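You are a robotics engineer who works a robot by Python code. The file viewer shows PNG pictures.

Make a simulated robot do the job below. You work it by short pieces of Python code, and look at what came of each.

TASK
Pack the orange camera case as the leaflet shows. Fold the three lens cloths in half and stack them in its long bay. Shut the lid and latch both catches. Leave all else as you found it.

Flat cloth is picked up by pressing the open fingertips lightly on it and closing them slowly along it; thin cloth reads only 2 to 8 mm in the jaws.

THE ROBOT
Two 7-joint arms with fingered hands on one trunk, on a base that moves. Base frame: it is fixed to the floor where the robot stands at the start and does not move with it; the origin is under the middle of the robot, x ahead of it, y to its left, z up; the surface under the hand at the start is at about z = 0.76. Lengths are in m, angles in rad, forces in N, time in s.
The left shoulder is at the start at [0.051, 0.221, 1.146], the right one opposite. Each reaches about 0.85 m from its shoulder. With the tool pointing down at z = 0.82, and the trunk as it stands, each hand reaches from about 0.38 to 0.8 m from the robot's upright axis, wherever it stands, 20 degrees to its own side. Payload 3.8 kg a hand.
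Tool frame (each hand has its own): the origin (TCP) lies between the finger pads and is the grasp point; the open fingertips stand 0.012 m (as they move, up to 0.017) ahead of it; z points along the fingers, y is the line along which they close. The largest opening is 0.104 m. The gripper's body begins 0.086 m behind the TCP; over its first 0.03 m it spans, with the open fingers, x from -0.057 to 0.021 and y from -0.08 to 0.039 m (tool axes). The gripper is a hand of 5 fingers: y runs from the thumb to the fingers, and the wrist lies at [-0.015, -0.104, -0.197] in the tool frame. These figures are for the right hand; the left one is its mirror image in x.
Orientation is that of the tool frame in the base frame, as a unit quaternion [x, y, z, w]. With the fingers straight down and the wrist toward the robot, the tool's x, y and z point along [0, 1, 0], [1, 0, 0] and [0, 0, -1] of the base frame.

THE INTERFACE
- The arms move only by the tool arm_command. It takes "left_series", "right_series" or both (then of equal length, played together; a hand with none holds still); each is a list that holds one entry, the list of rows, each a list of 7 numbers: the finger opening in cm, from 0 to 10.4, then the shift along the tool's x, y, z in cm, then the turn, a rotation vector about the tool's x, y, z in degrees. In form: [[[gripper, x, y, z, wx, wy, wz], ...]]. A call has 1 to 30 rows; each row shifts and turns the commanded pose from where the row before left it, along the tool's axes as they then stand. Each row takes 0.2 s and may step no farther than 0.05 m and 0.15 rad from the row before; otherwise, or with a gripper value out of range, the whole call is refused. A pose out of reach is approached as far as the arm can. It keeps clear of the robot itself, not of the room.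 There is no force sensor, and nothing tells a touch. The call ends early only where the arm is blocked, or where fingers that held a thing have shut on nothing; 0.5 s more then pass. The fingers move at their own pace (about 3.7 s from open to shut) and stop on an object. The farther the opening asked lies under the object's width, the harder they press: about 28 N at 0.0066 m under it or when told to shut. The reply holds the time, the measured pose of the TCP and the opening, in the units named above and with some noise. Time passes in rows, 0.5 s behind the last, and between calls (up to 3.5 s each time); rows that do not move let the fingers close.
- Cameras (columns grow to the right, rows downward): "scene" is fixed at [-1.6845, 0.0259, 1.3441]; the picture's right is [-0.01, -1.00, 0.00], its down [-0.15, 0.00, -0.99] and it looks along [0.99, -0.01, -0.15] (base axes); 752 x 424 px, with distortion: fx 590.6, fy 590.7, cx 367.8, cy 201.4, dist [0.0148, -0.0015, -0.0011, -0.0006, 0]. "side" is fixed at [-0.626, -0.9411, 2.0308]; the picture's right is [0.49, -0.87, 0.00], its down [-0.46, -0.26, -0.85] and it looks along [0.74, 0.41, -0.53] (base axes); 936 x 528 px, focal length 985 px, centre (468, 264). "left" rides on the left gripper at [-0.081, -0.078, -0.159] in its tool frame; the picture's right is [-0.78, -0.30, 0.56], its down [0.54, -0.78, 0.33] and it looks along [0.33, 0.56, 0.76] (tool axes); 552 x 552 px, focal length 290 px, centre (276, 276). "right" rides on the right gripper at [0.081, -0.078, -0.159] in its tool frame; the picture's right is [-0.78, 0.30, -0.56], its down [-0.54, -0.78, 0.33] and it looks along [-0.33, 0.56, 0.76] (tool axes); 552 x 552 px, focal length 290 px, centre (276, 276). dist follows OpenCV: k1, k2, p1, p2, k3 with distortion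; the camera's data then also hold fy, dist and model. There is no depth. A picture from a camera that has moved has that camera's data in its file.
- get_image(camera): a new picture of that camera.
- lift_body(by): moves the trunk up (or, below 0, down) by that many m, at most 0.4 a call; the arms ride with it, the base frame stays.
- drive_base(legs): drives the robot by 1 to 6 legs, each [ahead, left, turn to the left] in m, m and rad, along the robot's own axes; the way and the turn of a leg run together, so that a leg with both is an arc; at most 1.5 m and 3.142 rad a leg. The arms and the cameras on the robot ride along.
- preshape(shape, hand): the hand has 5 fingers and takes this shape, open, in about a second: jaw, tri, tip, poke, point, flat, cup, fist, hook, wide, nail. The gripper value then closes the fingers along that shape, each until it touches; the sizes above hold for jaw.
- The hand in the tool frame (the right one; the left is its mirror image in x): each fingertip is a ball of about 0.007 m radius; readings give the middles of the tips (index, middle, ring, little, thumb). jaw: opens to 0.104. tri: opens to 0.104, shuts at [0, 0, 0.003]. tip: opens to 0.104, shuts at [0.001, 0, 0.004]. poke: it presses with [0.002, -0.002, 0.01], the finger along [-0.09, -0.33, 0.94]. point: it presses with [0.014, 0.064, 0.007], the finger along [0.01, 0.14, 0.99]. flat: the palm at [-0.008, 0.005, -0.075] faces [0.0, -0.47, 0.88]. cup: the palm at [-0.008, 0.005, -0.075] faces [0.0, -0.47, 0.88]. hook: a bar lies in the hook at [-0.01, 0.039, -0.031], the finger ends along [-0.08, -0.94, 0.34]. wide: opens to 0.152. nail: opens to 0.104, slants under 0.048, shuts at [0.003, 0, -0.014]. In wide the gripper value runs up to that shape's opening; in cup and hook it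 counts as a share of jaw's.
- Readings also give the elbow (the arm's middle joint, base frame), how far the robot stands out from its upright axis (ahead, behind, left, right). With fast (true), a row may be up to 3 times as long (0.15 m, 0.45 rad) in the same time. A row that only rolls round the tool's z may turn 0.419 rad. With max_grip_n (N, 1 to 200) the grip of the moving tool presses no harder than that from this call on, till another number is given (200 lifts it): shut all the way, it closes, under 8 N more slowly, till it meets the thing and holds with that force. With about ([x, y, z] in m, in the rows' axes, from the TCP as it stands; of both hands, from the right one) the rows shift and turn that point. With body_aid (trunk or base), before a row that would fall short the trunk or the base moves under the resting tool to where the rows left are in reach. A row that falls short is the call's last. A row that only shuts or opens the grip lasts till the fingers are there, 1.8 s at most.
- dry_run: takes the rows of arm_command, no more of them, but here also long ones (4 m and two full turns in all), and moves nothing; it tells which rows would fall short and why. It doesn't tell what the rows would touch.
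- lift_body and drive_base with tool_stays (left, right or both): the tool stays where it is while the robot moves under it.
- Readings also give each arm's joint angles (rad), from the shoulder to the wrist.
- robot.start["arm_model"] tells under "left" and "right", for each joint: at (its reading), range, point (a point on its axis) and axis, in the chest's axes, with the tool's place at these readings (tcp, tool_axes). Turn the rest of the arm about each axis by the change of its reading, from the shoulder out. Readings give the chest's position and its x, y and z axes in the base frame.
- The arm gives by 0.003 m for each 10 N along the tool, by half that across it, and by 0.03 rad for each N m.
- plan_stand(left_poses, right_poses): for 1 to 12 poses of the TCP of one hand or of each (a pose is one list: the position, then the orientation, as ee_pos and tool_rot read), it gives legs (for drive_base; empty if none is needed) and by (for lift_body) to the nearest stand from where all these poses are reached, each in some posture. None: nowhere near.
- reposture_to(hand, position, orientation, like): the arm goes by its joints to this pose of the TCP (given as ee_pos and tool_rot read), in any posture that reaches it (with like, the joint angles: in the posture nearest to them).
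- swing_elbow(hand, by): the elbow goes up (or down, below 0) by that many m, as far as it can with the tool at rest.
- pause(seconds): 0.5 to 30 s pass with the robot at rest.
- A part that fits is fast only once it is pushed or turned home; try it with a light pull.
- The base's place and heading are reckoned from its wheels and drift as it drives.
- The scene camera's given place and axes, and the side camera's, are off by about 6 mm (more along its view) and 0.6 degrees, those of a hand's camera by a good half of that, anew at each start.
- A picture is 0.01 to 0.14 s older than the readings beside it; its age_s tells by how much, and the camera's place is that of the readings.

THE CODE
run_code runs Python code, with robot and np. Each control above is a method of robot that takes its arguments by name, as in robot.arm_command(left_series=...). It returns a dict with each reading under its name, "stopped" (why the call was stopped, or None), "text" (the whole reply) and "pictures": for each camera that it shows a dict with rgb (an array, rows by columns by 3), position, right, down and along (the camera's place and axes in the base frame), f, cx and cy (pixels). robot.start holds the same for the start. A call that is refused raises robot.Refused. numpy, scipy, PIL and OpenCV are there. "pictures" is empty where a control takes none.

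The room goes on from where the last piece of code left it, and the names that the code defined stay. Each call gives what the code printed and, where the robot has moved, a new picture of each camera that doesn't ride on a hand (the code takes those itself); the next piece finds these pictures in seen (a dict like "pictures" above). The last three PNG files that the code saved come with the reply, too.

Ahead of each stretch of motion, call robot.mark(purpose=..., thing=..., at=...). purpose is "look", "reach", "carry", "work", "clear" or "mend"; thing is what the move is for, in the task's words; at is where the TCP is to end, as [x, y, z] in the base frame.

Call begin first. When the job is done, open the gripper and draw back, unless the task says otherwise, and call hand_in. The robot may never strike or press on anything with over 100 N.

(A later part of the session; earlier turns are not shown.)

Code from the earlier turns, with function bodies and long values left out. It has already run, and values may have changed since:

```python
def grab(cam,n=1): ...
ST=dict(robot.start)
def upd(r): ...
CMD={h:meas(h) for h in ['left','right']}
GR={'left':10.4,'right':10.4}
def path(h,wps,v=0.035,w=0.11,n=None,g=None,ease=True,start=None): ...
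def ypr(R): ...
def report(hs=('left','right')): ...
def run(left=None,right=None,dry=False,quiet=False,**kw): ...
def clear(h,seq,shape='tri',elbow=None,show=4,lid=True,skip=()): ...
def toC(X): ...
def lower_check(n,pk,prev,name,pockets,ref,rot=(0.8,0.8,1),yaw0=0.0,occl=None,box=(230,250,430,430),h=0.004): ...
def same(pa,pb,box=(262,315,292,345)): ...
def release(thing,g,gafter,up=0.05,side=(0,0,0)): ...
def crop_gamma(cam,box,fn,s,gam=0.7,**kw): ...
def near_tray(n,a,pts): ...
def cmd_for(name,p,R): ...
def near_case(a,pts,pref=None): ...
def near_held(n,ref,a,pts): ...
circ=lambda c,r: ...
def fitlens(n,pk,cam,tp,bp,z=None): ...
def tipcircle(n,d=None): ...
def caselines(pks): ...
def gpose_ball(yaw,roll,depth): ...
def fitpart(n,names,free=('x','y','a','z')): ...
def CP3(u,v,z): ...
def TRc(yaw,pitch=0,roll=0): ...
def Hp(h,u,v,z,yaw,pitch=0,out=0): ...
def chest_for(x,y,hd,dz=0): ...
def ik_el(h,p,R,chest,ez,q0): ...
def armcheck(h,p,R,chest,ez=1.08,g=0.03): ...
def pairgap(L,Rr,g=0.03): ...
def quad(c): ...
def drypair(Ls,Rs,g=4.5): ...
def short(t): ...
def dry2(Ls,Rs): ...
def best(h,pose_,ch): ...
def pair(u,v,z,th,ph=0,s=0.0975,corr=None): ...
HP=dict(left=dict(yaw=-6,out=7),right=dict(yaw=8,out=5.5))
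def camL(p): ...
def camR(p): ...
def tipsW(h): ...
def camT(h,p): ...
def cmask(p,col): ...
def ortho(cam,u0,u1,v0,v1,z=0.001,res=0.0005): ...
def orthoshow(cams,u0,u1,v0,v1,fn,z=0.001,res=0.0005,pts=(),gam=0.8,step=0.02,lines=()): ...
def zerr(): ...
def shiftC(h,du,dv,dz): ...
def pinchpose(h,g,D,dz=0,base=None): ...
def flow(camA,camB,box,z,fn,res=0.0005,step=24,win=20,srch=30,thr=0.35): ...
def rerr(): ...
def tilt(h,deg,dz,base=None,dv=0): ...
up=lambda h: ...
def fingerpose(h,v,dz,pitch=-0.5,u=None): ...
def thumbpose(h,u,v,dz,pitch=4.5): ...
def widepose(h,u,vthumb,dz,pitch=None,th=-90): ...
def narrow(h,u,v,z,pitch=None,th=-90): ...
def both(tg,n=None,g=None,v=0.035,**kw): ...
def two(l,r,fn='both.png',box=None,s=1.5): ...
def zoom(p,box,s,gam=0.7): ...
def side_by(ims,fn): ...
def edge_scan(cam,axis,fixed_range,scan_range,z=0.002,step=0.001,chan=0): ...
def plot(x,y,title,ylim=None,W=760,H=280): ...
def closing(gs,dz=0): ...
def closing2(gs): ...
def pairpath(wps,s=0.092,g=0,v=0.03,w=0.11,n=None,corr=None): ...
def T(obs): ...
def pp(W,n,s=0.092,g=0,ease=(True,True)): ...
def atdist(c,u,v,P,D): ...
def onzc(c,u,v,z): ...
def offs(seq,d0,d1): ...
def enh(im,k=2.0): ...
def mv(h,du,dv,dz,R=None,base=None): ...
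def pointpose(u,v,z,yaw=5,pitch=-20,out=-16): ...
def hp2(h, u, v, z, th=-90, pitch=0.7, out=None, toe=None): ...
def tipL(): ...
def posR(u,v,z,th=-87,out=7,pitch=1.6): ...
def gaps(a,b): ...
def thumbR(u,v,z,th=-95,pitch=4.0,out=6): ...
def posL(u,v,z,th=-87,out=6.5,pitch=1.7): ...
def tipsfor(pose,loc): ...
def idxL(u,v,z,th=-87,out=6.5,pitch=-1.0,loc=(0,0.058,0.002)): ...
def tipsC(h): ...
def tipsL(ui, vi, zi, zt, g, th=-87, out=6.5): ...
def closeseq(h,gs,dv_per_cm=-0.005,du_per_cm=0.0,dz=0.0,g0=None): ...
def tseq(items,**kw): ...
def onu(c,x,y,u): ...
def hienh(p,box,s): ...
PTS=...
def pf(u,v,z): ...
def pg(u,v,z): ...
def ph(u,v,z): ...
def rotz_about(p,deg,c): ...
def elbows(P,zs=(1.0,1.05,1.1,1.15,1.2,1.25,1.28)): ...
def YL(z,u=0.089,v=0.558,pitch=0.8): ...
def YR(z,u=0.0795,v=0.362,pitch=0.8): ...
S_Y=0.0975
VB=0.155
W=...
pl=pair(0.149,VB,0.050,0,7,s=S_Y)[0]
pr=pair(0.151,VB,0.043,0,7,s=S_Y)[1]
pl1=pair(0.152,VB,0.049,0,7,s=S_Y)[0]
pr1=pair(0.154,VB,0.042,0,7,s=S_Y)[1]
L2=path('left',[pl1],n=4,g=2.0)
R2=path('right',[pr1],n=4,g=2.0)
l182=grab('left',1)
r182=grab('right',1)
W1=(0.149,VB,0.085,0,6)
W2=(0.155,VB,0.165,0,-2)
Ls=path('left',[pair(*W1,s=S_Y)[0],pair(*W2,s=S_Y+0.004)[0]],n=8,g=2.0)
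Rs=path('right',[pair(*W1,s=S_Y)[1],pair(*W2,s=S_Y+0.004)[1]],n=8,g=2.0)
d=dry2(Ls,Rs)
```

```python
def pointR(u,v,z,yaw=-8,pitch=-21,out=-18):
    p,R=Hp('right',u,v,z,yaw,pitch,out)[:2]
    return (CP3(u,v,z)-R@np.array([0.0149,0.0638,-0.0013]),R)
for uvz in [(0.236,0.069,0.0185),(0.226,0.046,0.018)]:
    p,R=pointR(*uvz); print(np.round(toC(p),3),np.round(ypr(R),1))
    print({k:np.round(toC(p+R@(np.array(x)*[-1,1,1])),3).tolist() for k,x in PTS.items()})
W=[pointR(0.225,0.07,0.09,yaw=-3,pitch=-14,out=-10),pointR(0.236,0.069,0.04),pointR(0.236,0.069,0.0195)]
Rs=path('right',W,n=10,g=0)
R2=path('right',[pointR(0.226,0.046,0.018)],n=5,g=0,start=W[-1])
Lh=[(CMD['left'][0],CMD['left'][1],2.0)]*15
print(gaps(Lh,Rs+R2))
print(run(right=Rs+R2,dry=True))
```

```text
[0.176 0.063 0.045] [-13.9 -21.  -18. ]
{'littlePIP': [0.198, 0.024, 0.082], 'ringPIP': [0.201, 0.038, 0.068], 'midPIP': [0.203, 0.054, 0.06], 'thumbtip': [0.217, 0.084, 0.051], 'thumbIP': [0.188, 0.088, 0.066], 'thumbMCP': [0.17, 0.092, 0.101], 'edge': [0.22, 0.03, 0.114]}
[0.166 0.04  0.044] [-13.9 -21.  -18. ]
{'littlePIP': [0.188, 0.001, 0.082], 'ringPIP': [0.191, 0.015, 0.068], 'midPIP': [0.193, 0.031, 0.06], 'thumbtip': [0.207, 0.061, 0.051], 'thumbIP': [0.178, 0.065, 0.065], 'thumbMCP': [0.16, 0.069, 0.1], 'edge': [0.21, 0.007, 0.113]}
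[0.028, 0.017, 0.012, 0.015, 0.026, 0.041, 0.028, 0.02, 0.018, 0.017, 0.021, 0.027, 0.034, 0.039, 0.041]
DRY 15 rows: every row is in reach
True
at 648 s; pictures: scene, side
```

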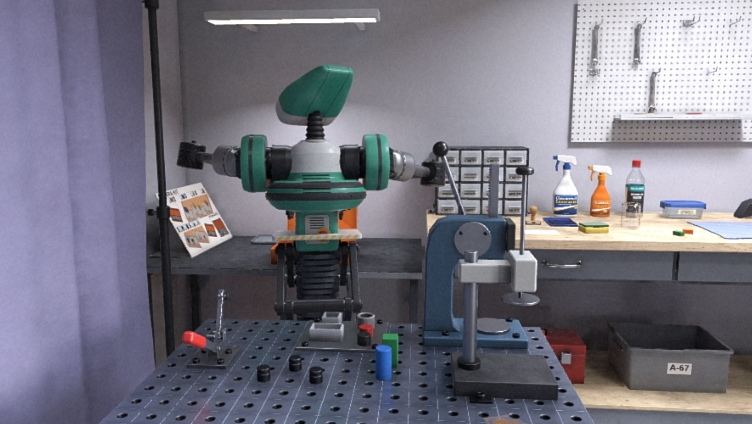

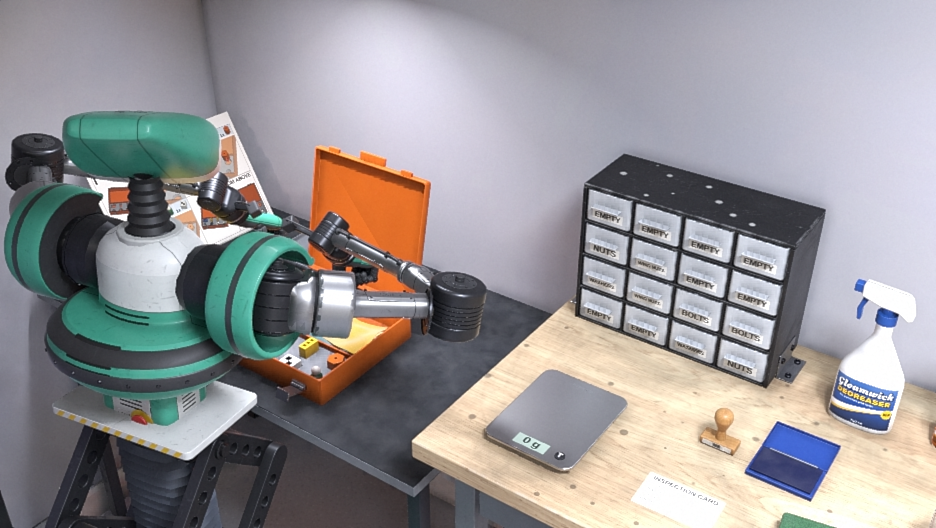

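```python
l=grab('left',2);r=grab('right',2);s=grab('side',4);c=grab('scene',4)
two(l,r,'both.png')
zoom(s,(0,0,936,528),1.6).save('side.png')
zoom(c,(200,100,560,330),4).save('scene.png')
report()
```

```text
left pos [0.7312 0.2965 0.9276] ypr [-11.8  -1.9  -7.5] err [-0.7 -0.2  0.9] [-0.1 -0.2 -0. ] grip 0.0214 q [ 1.78  0.96 -1.87  2.11  1.02 -0.91  1.13] elbow [0.4648, 0.6231, 1.1959]
right pos [0.7107 0.0932 0.9267] ypr [ 2.  -1.9  5.6] err [-0.3 -0.8 -0.1] [-0.1 -0.1  0.1] grip 0.0184 q [ 1.31  0.96 -1.4   2.29  0.74 -1.4   1.43] elbow [0.525, -0.2621, 1.1211]
t 648.0 base [0.2699, 0.1602, 0.08] chest [0.2701, 0.1628, 1.188] stopped None
at 648 s; pictures: both.png, side.png, scene.png
```

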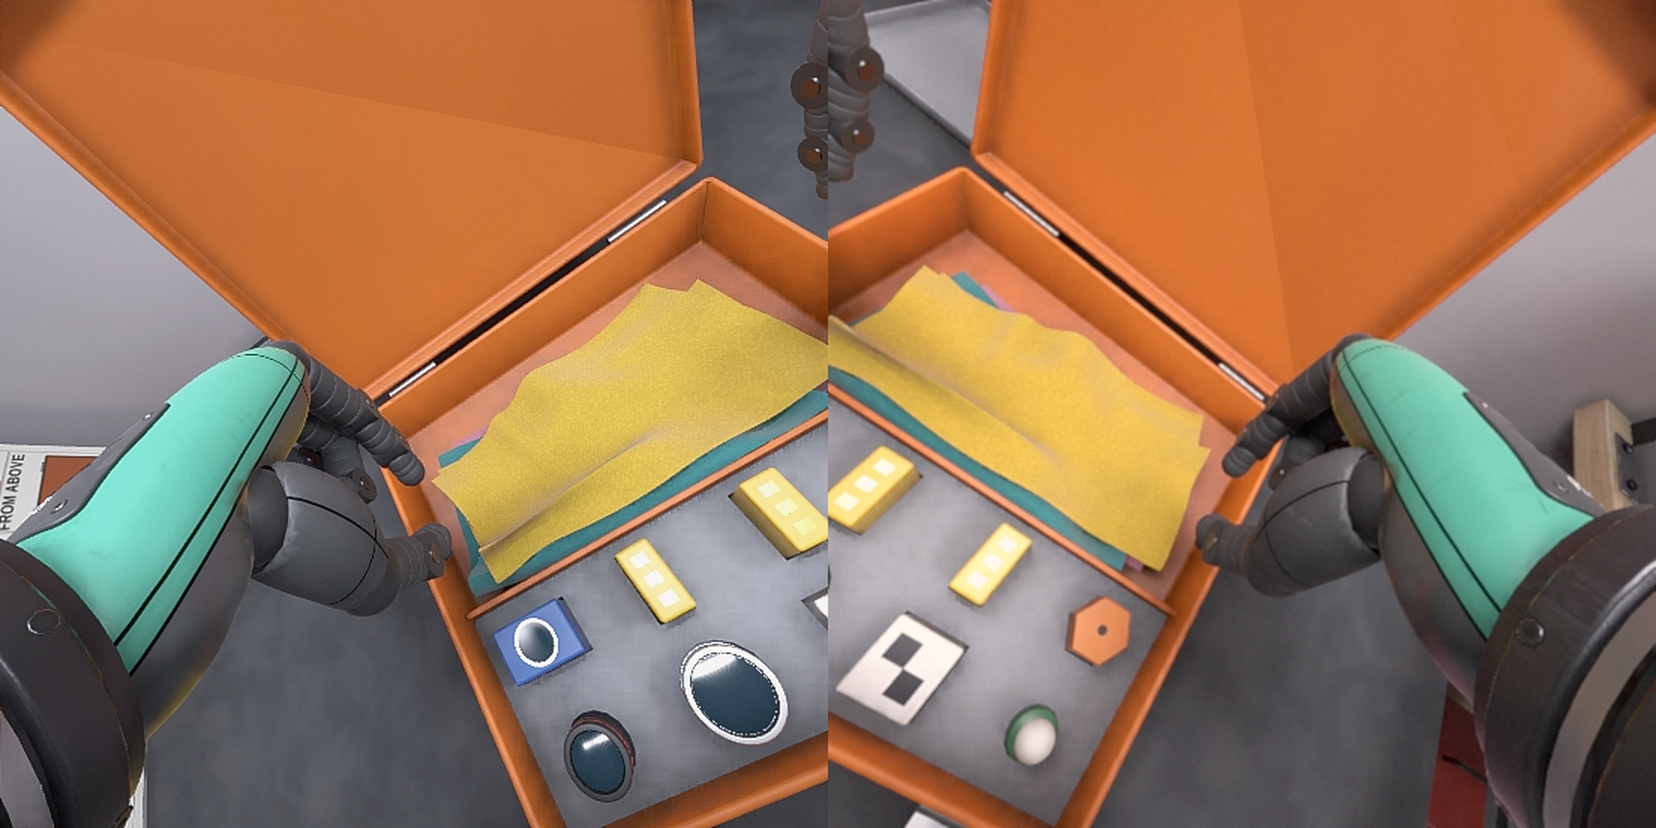

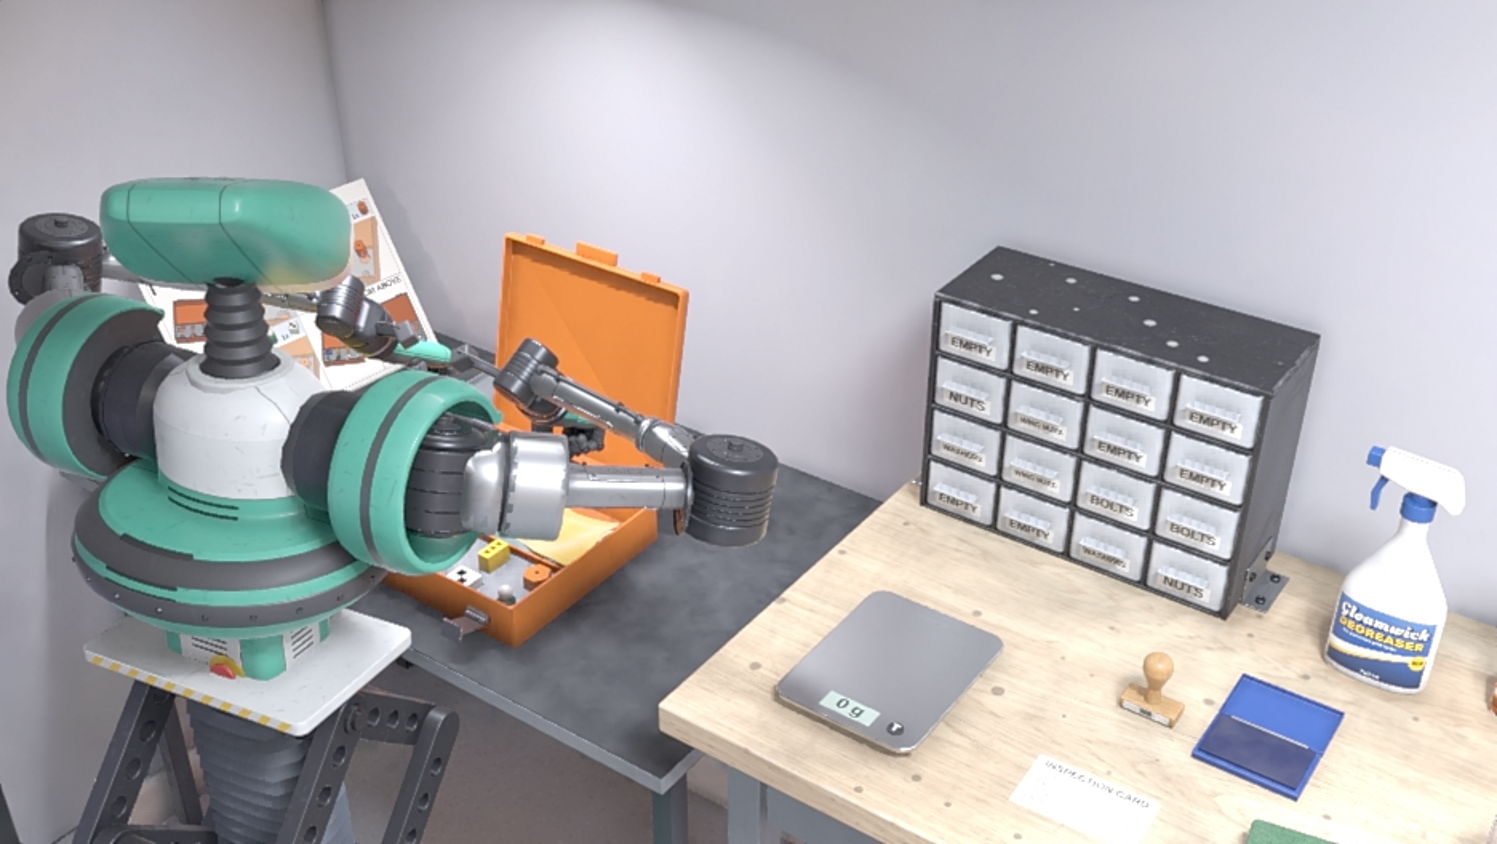

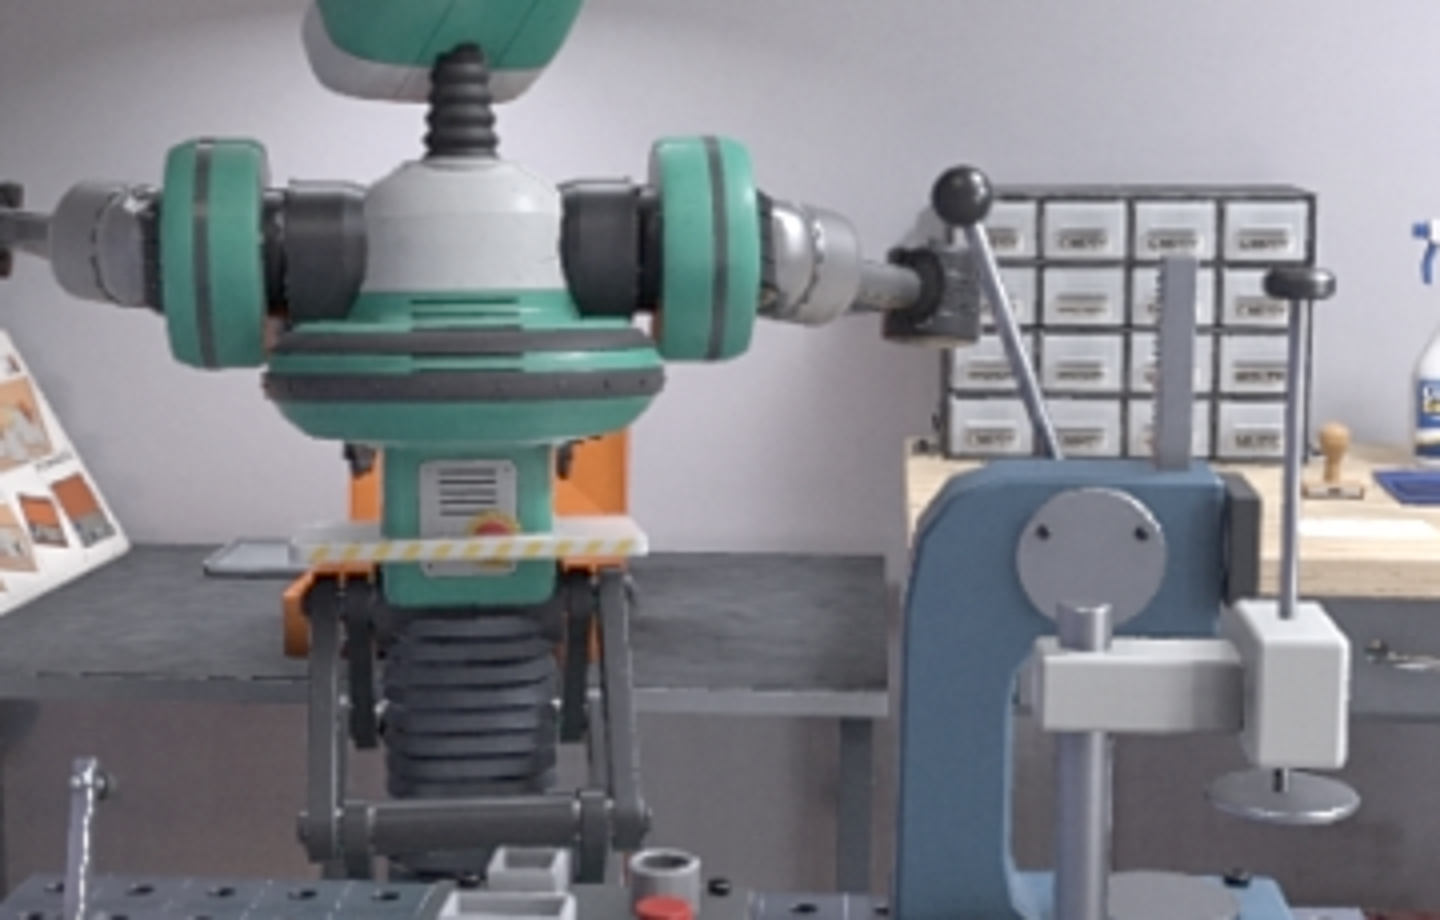

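```python
cl,cr=camT('left',l),camT('right',r)
orthoshow([cl,cr],0.10,0.30,-0.01,0.31,'o.png',z=0.018,res=0.0004)
side_by([zoom(l,(380,150,552,320),4.5),zoom(r,(140,230,300,400),4.5)],'z.png')
```

```text
at 648 s; pictures: o.png, z.png
```

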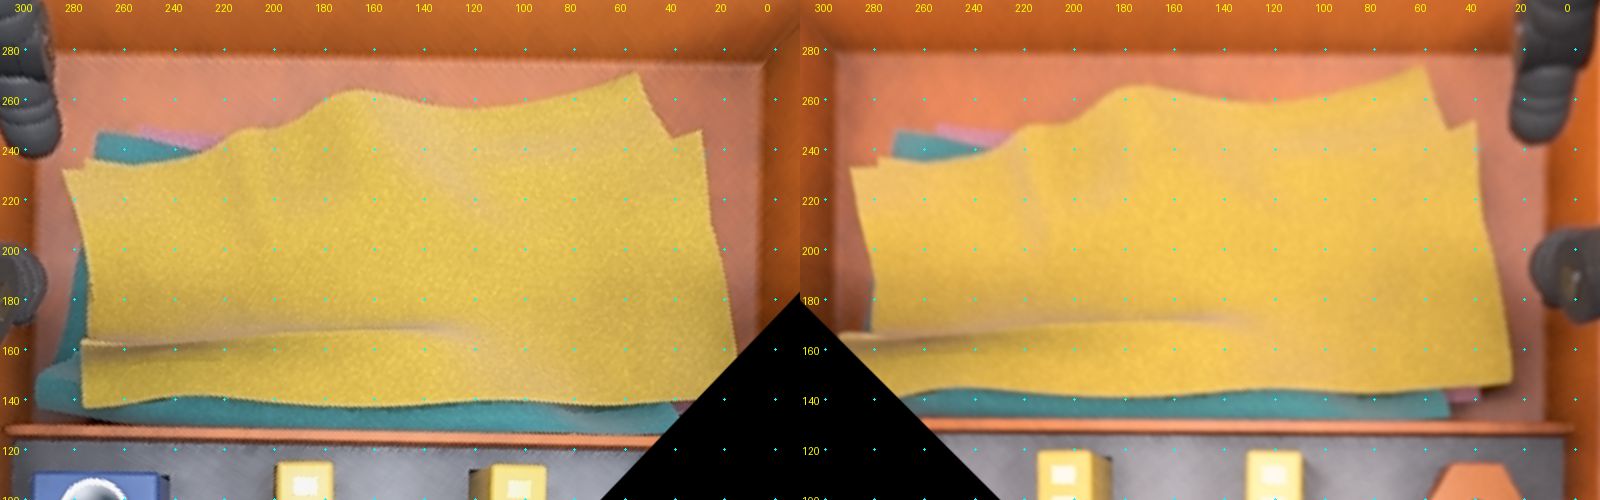

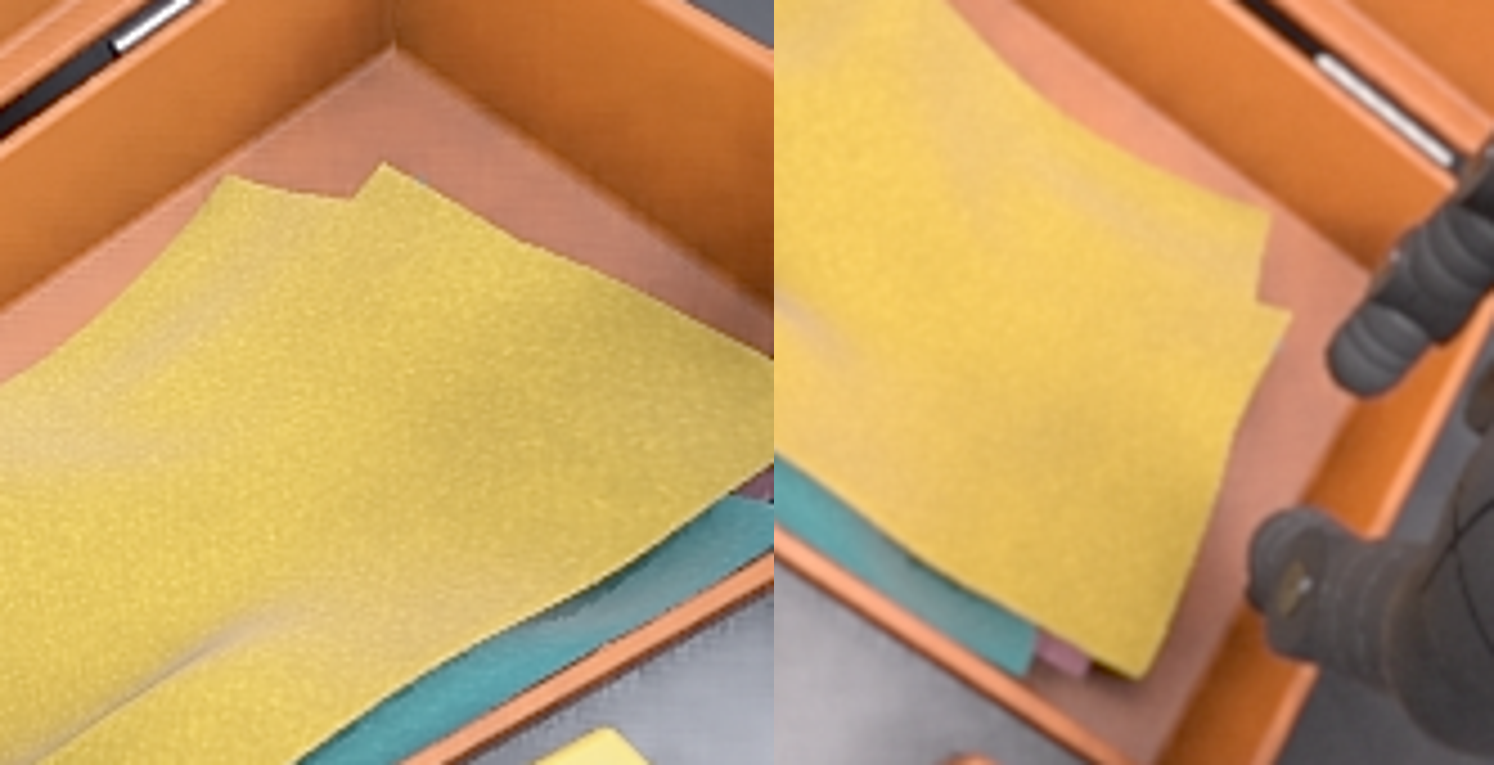

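```python
for a,b in [((431.1,189.1),(250.2,277.1)),((465.3,186.2),(255.1,299.6))]:
    X,e=T([(cl,*a),(cr,*b)]);print(toC(X).round(4),e)
W=[pointR(0.225,0.07,0.09,yaw=-3,pitch=-14,out=-10),pointR(0.236,0.069,0.04),pointR(0.236,0.069,0.0195)]
Rs=path('right',W,g=0)
pl=Hp('left',0.155,0.29,0.20,-6,-2,8)
print(ypr(CMD['left'][1]),ypr(pl[1]),HP)
Ls=path('left',[mv('left',0,0.035,0.03)],n=len(Rs))
print(len(Rs),gaps(Ls,Rs),dry2(Ls,Rs))
print(PTS)
for v in (0.069,0.049,0.046):
    p,R=pointR(0.226,v,0.018)
    print(v,[toC(p+R@(np.array(x)*[-1,1,1])).round(3) for x in (PTS.values() if isinstance(PTS,dict) else PTS)])
```

```text
[0.2597 0.0645 0.0389] [1.4, 1.4]
[0.2317 0.0475 0.052 ] [1.4, 1.4]
[-11.8955  -1.989   -7.2091] [-11.8919  -2.      -8.    ] {'left': {'yaw': -6, 'out': 7}, 'right': {'yaw': 8, 'out': 5.5}}
7 [0.028, 0.025, 0.036, 0.062, 0.056, 0.044, 0.045] every row is in reach
{'littlePIP': (0.047, 0.012, -0.032), 'ringPIP': (0.03, 0.018, -0.024), 'midPIP': (0.012, 0.02, -0.022), 'thumbtip': (-0.019, 0.033, -0.027), 'thumbIP': (-0.018, 0.0, -0.03), 'thumbMCP': (-0.012, -0.03, -0.055), 'edge': (0.05, 0.02, -0.07)}
0.069 [array([0.188, 0.024, 0.082]), array([0.191, 0.038, 0.068]), array([0.193, 0.054, 0.06 ]), array([0.207, 0.084, 0.051]), array([0.178, 0.088, 0.065]), array([0.16 , 0.092, 0.1  ]), array([0.21 , 0.03 , 0.113])]
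0.049 [array([0.188, 0.004, 0.082]), array([0.191, 0.018, 0.068]), array([0.193, 0.034, 0.06 ]), array([0.207, 0.064, 0.051]), array([0.178, 0.068, 0.065]), array([0.16 , 0.072, 0.1  ]), array([0.21 , 0.01 , 0.113])]
0.046 [array([0.188, 0.001, 0.082]), array([0.191, 0.015, 0.068]), array([0.193, 0.031, 0.06 ]), array([0.207, 0.061, 0.051]), array([0.178, 0.065, 0.065]), array([0.16 , 0.069, 0.1  ]), array([0.21 , 0.007, 0.113])]
at 648 s; pictures: scene, side
```

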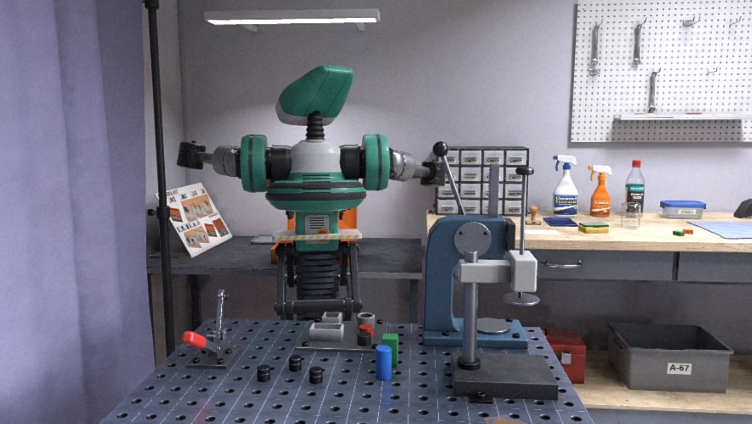

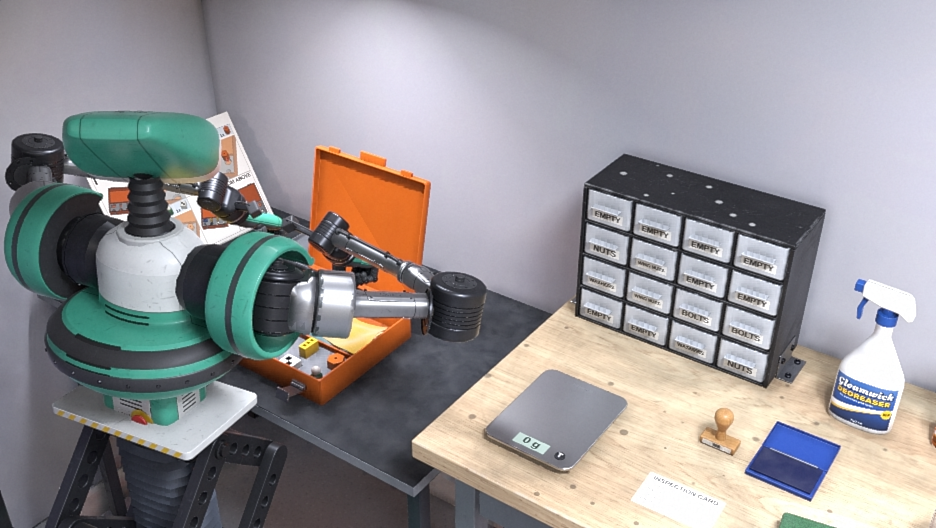

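```python
robot.mark(purpose='reach',thing='yellow lens cloth, top layer at the right corner',at=list(map(float,pointR(0.236,0.069,0.0195)[0])))
upd(robot.preshape(shape='point',hand='right'));GR['right']=0
W=[pointR(0.225,0.07,0.09,yaw=-3,pitch=-14,out=-10),pointR(0.236,0.069,0.036)]
Rs=path('right',W,g=0)
Ls=path('left',[mv('left',0,0.035,0.03)],n=len(Rs))
print(gaps(Ls,Rs))
run(left=Ls,right=Rs)
l=grab('left',2);r=grab('right',2);cl,cr=camT('left',l),camT('right',r)
two(l,r,'both.png')
orthoshow([cl,cr],0.12,0.30,-0.01,0.20,'o.png',z=0.013,res=0.0003)
print(tipsC('right'))
```

```text
[0.029, 0.025, 0.033, 0.054, 0.064, 0.054, 0.047]
NOTE ["left joints allow a turn about the tool's z of: [3.491, -2.269]", "right joints allow a turn about the tool's z of: [1.571, -2.618]"]
left pos [0.7354 0.332  0.9576] ypr [-11.9  -1.8  -7.4] err [-0.1  0.5  0.9] [-0.1 -0.2  0. ] grip 0.0214 q [ 1.85  1.06 -1.87  2.11  1.16 -0.91  0.97] elbow [0.4371, 0.6399, 1.2081]
right pos [0.7335 0.101  0.821 ] ypr [-13.7 -21.1 -18.1] err [ 0.7 -0.3  0.7] [ 0.1 -0.1 -0.2] grip 0.0 q [ 1.31  0.49 -1.56  1.64  0.92 -1.67  1.34] elbow [0.589, -0.1449, 1.0912]
t 652.3 base [0.2699, 0.1602, 0.08] chest [0.2695, 0.1628, 1.1906] stopped None
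(array([0.2359, 0.0679, 0.0373]), array([0.216 , 0.0825, 0.0706]))
at 652 s; pictures: scene, side, both.png, o.png
```

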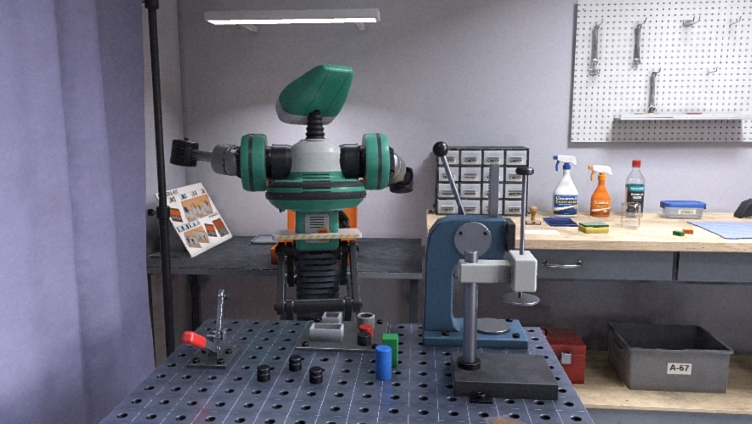

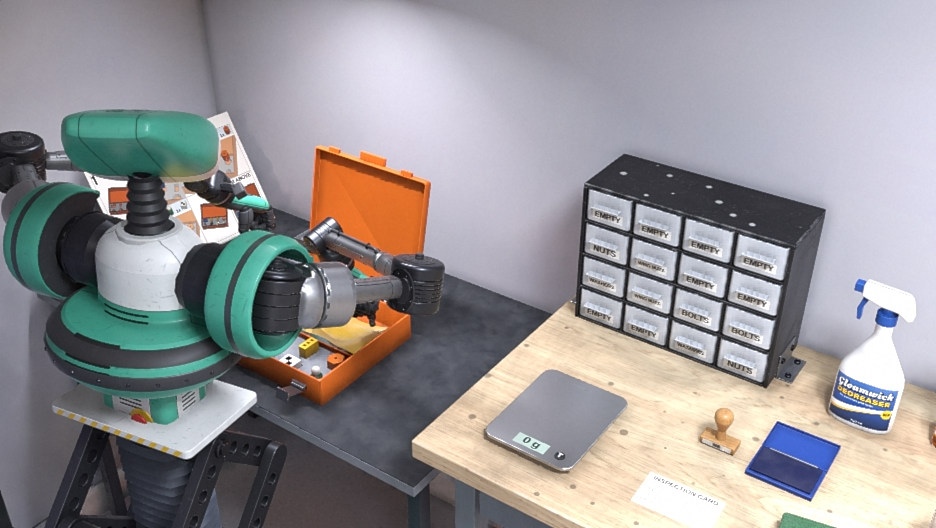

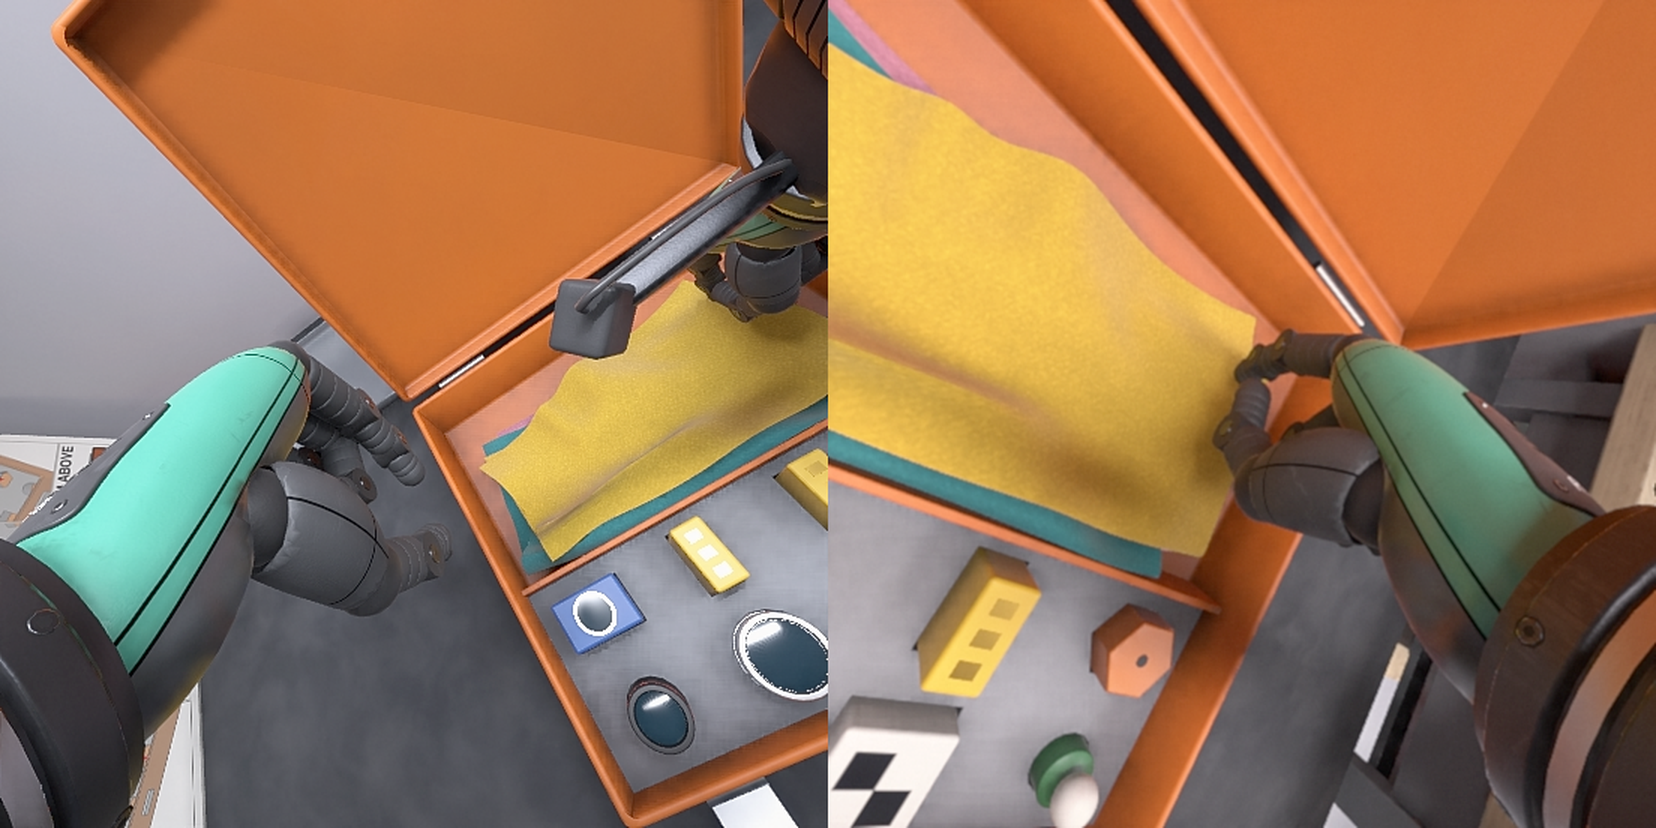

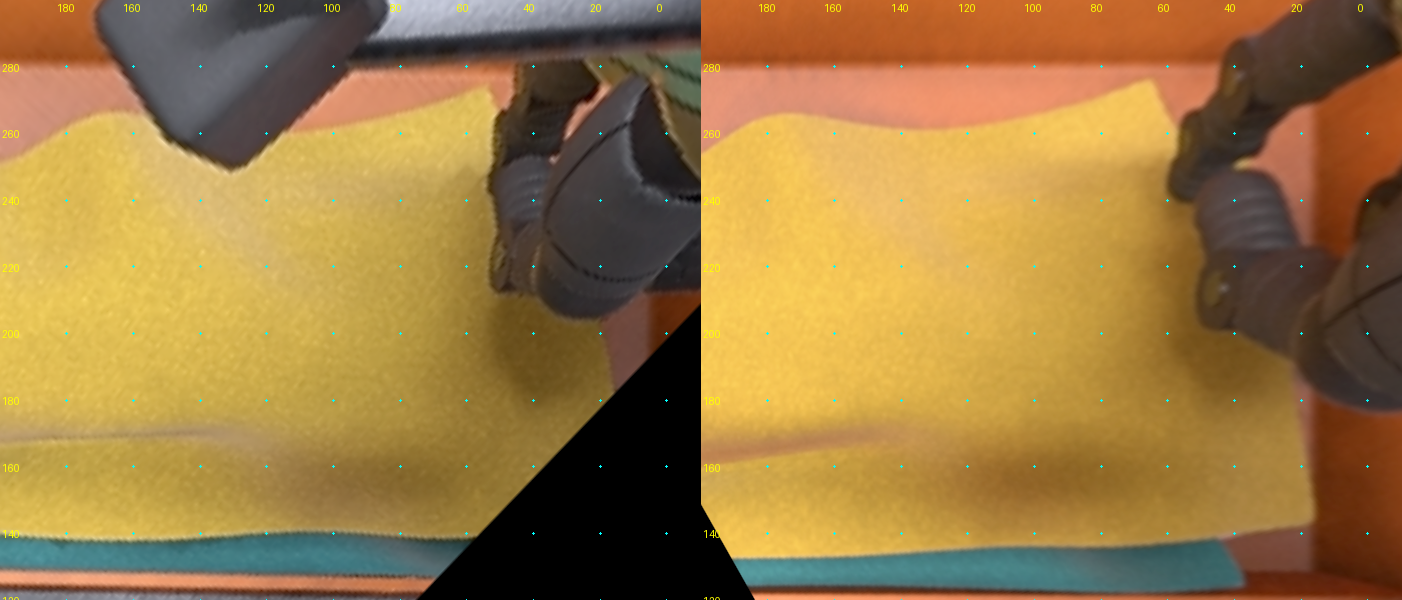

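```python
robot.mark(purpose='work',thing='yellow lens cloth: even the top layer at the right corner',at=list(map(float,pointR(0.226,0.049,0.018)[0])))
Rs=[(*pointR(0.236,0.070,0.027),0),(*pointR(0.236,0.070,0.021),0),(*pointR(0.236,0.069,0.019),0),(*pointR(0.2345,0.065,0.0185),0),(*pointR(0.2325,0.060,0.0185),0)]
run(right=Rs)
l=grab('left',2);r=grab('right',2);cl,cr=camT('left',l),camT('right',r)
orthoshow([cl,cr],0.12,0.30,-0.01,0.20,'o.png',z=0.013,res=0.0003)
zoom(r,(150,150,350,400),4).save('z.png')
print(tipsC('right'))
```

```text
NOTE ["right joints allow a turn about the tool's z of: [1.571, -2.443]"]
right pos [0.7289 0.0919 0.8034] ypr [-13.7 -20.9 -18. ] err [ 0.5 -0.9  0.6] [-0.1 -0.1 -0.1] grip 0.0 q [ 1.28  0.52 -1.57  1.66  0.89 -1.64  1.35] elbow [0.5829, -0.153, 1.0839]
t 654.3 base [0.2699, 0.1602, 0.08] chest [0.2695, 0.1629, 1.1906] stopped None
(array([0.231 , 0.0582, 0.0191]), array([0.2123, 0.073 , 0.0531]))
at 655 s; pictures: scene, side, o.png, z.png
```

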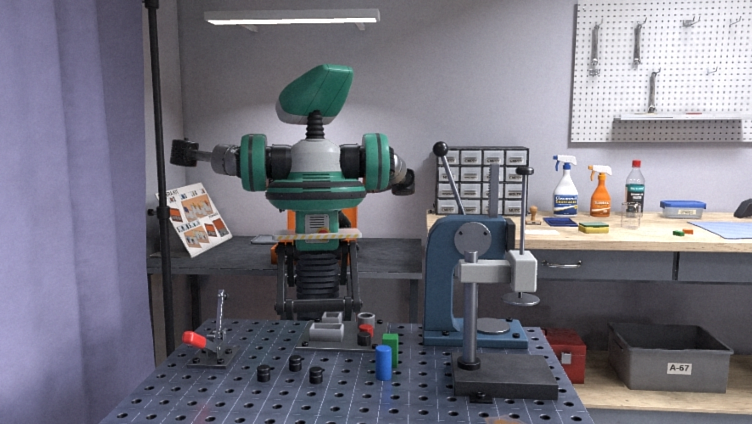

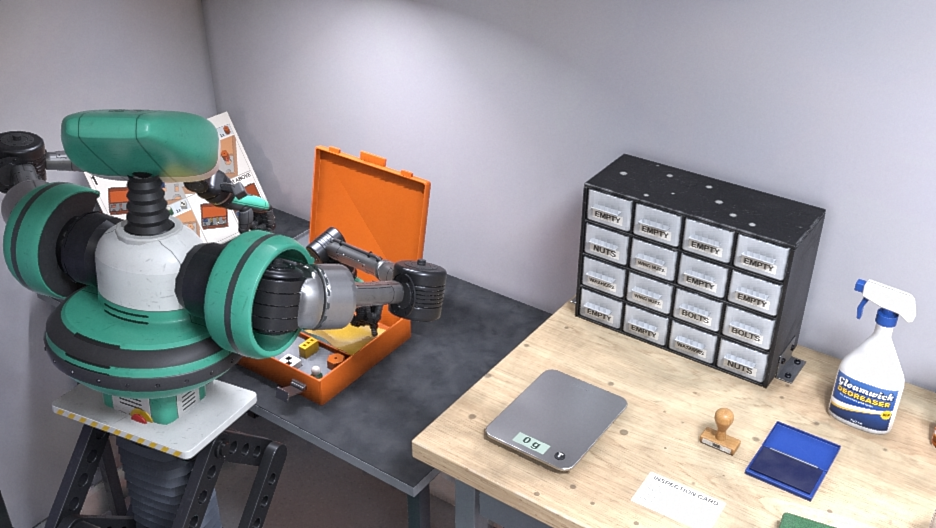

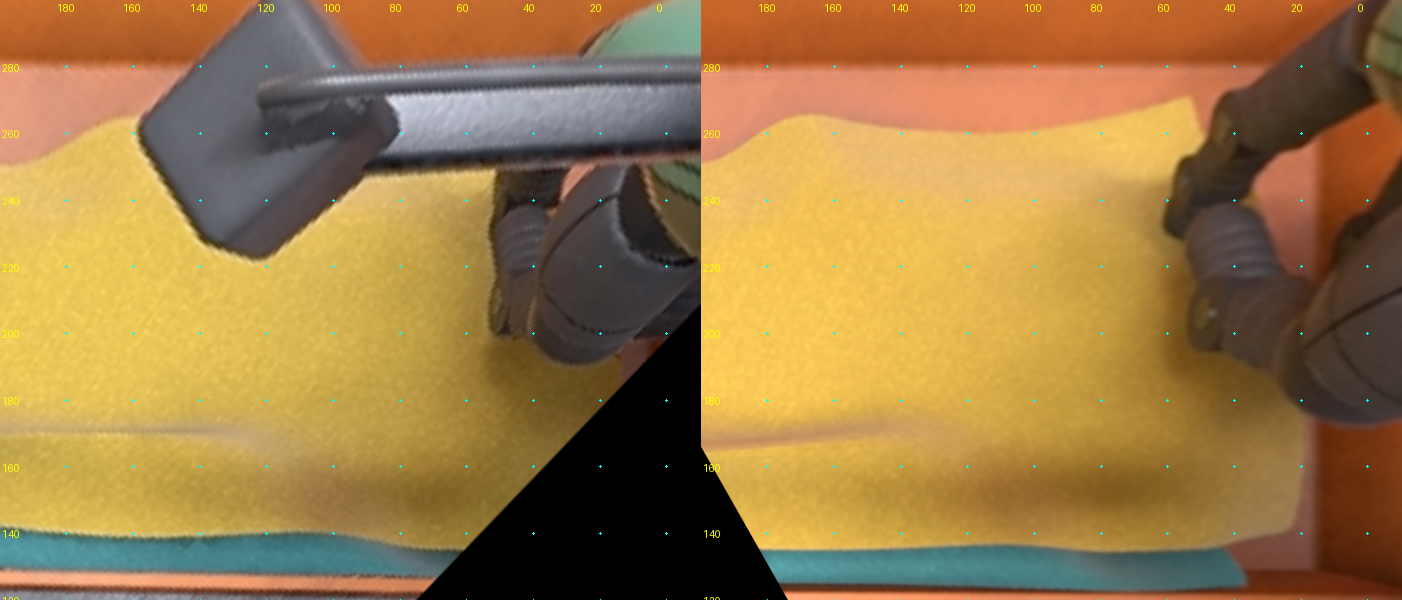

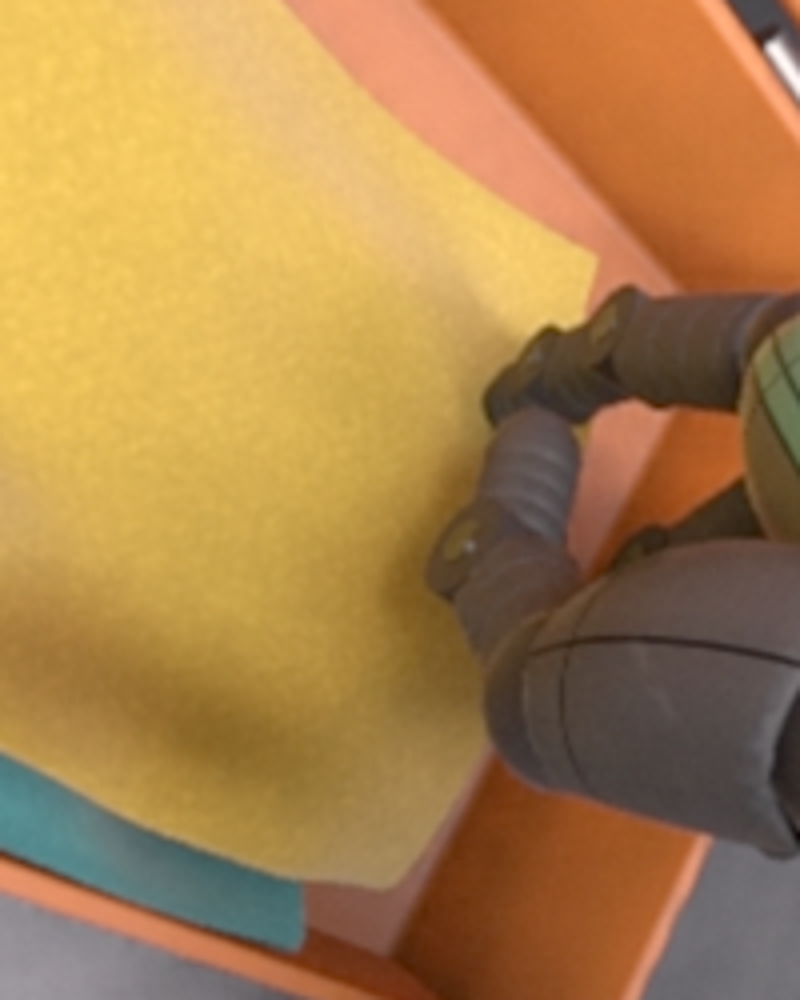

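```python
Rs=[(*pointR(0.2295,0.0555,0.0185),0),(*pointR(0.226,0.0515,0.0185),0),(*pointR(0.2235,0.0495,0.0185),0),(*pointR(0.2235,0.0495,0.024),0),(*pointR(0.223,0.053,0.04),0),(*pointR(0.218,0.062,0.07),0),(*pointR(0.21,0.07,0.10,yaw=-5,pitch=-16,out=-13),0)]
run(right=Rs)
l=grab('left',2);r=grab('right',2);cl,cr=camT('left',l),camT('right',r)
orthoshow([cl,cr],0.10,0.30,-0.01,0.31,'o.png',z=0.013,res=0.0004)
two(l,r,'both.png')
print(tipsC('right'))
```

```text
NOTE ["right joints allow a turn about the tool's z of: [2.094, -3.84]"]
right pos [0.7045 0.1015 0.8787] ypr [-11.  -15.8 -13.1] err [-0.3 -0.6  0.8] [-0.1 -0.   0.1] grip 0.0 q [ 1.33  0.61 -1.48  1.94  0.9  -1.76  1.45] elbow [0.5789, -0.1789, 1.104]
t 656.6 base [0.27, 0.1602, 0.08] chest [0.2699, 0.1631, 1.1906] stopped None
(array([0.2083, 0.0672, 0.1004]), array([0.1857, 0.08  , 0.1336]))
at 657 s; pictures: scene, side, o.png, both.png
```

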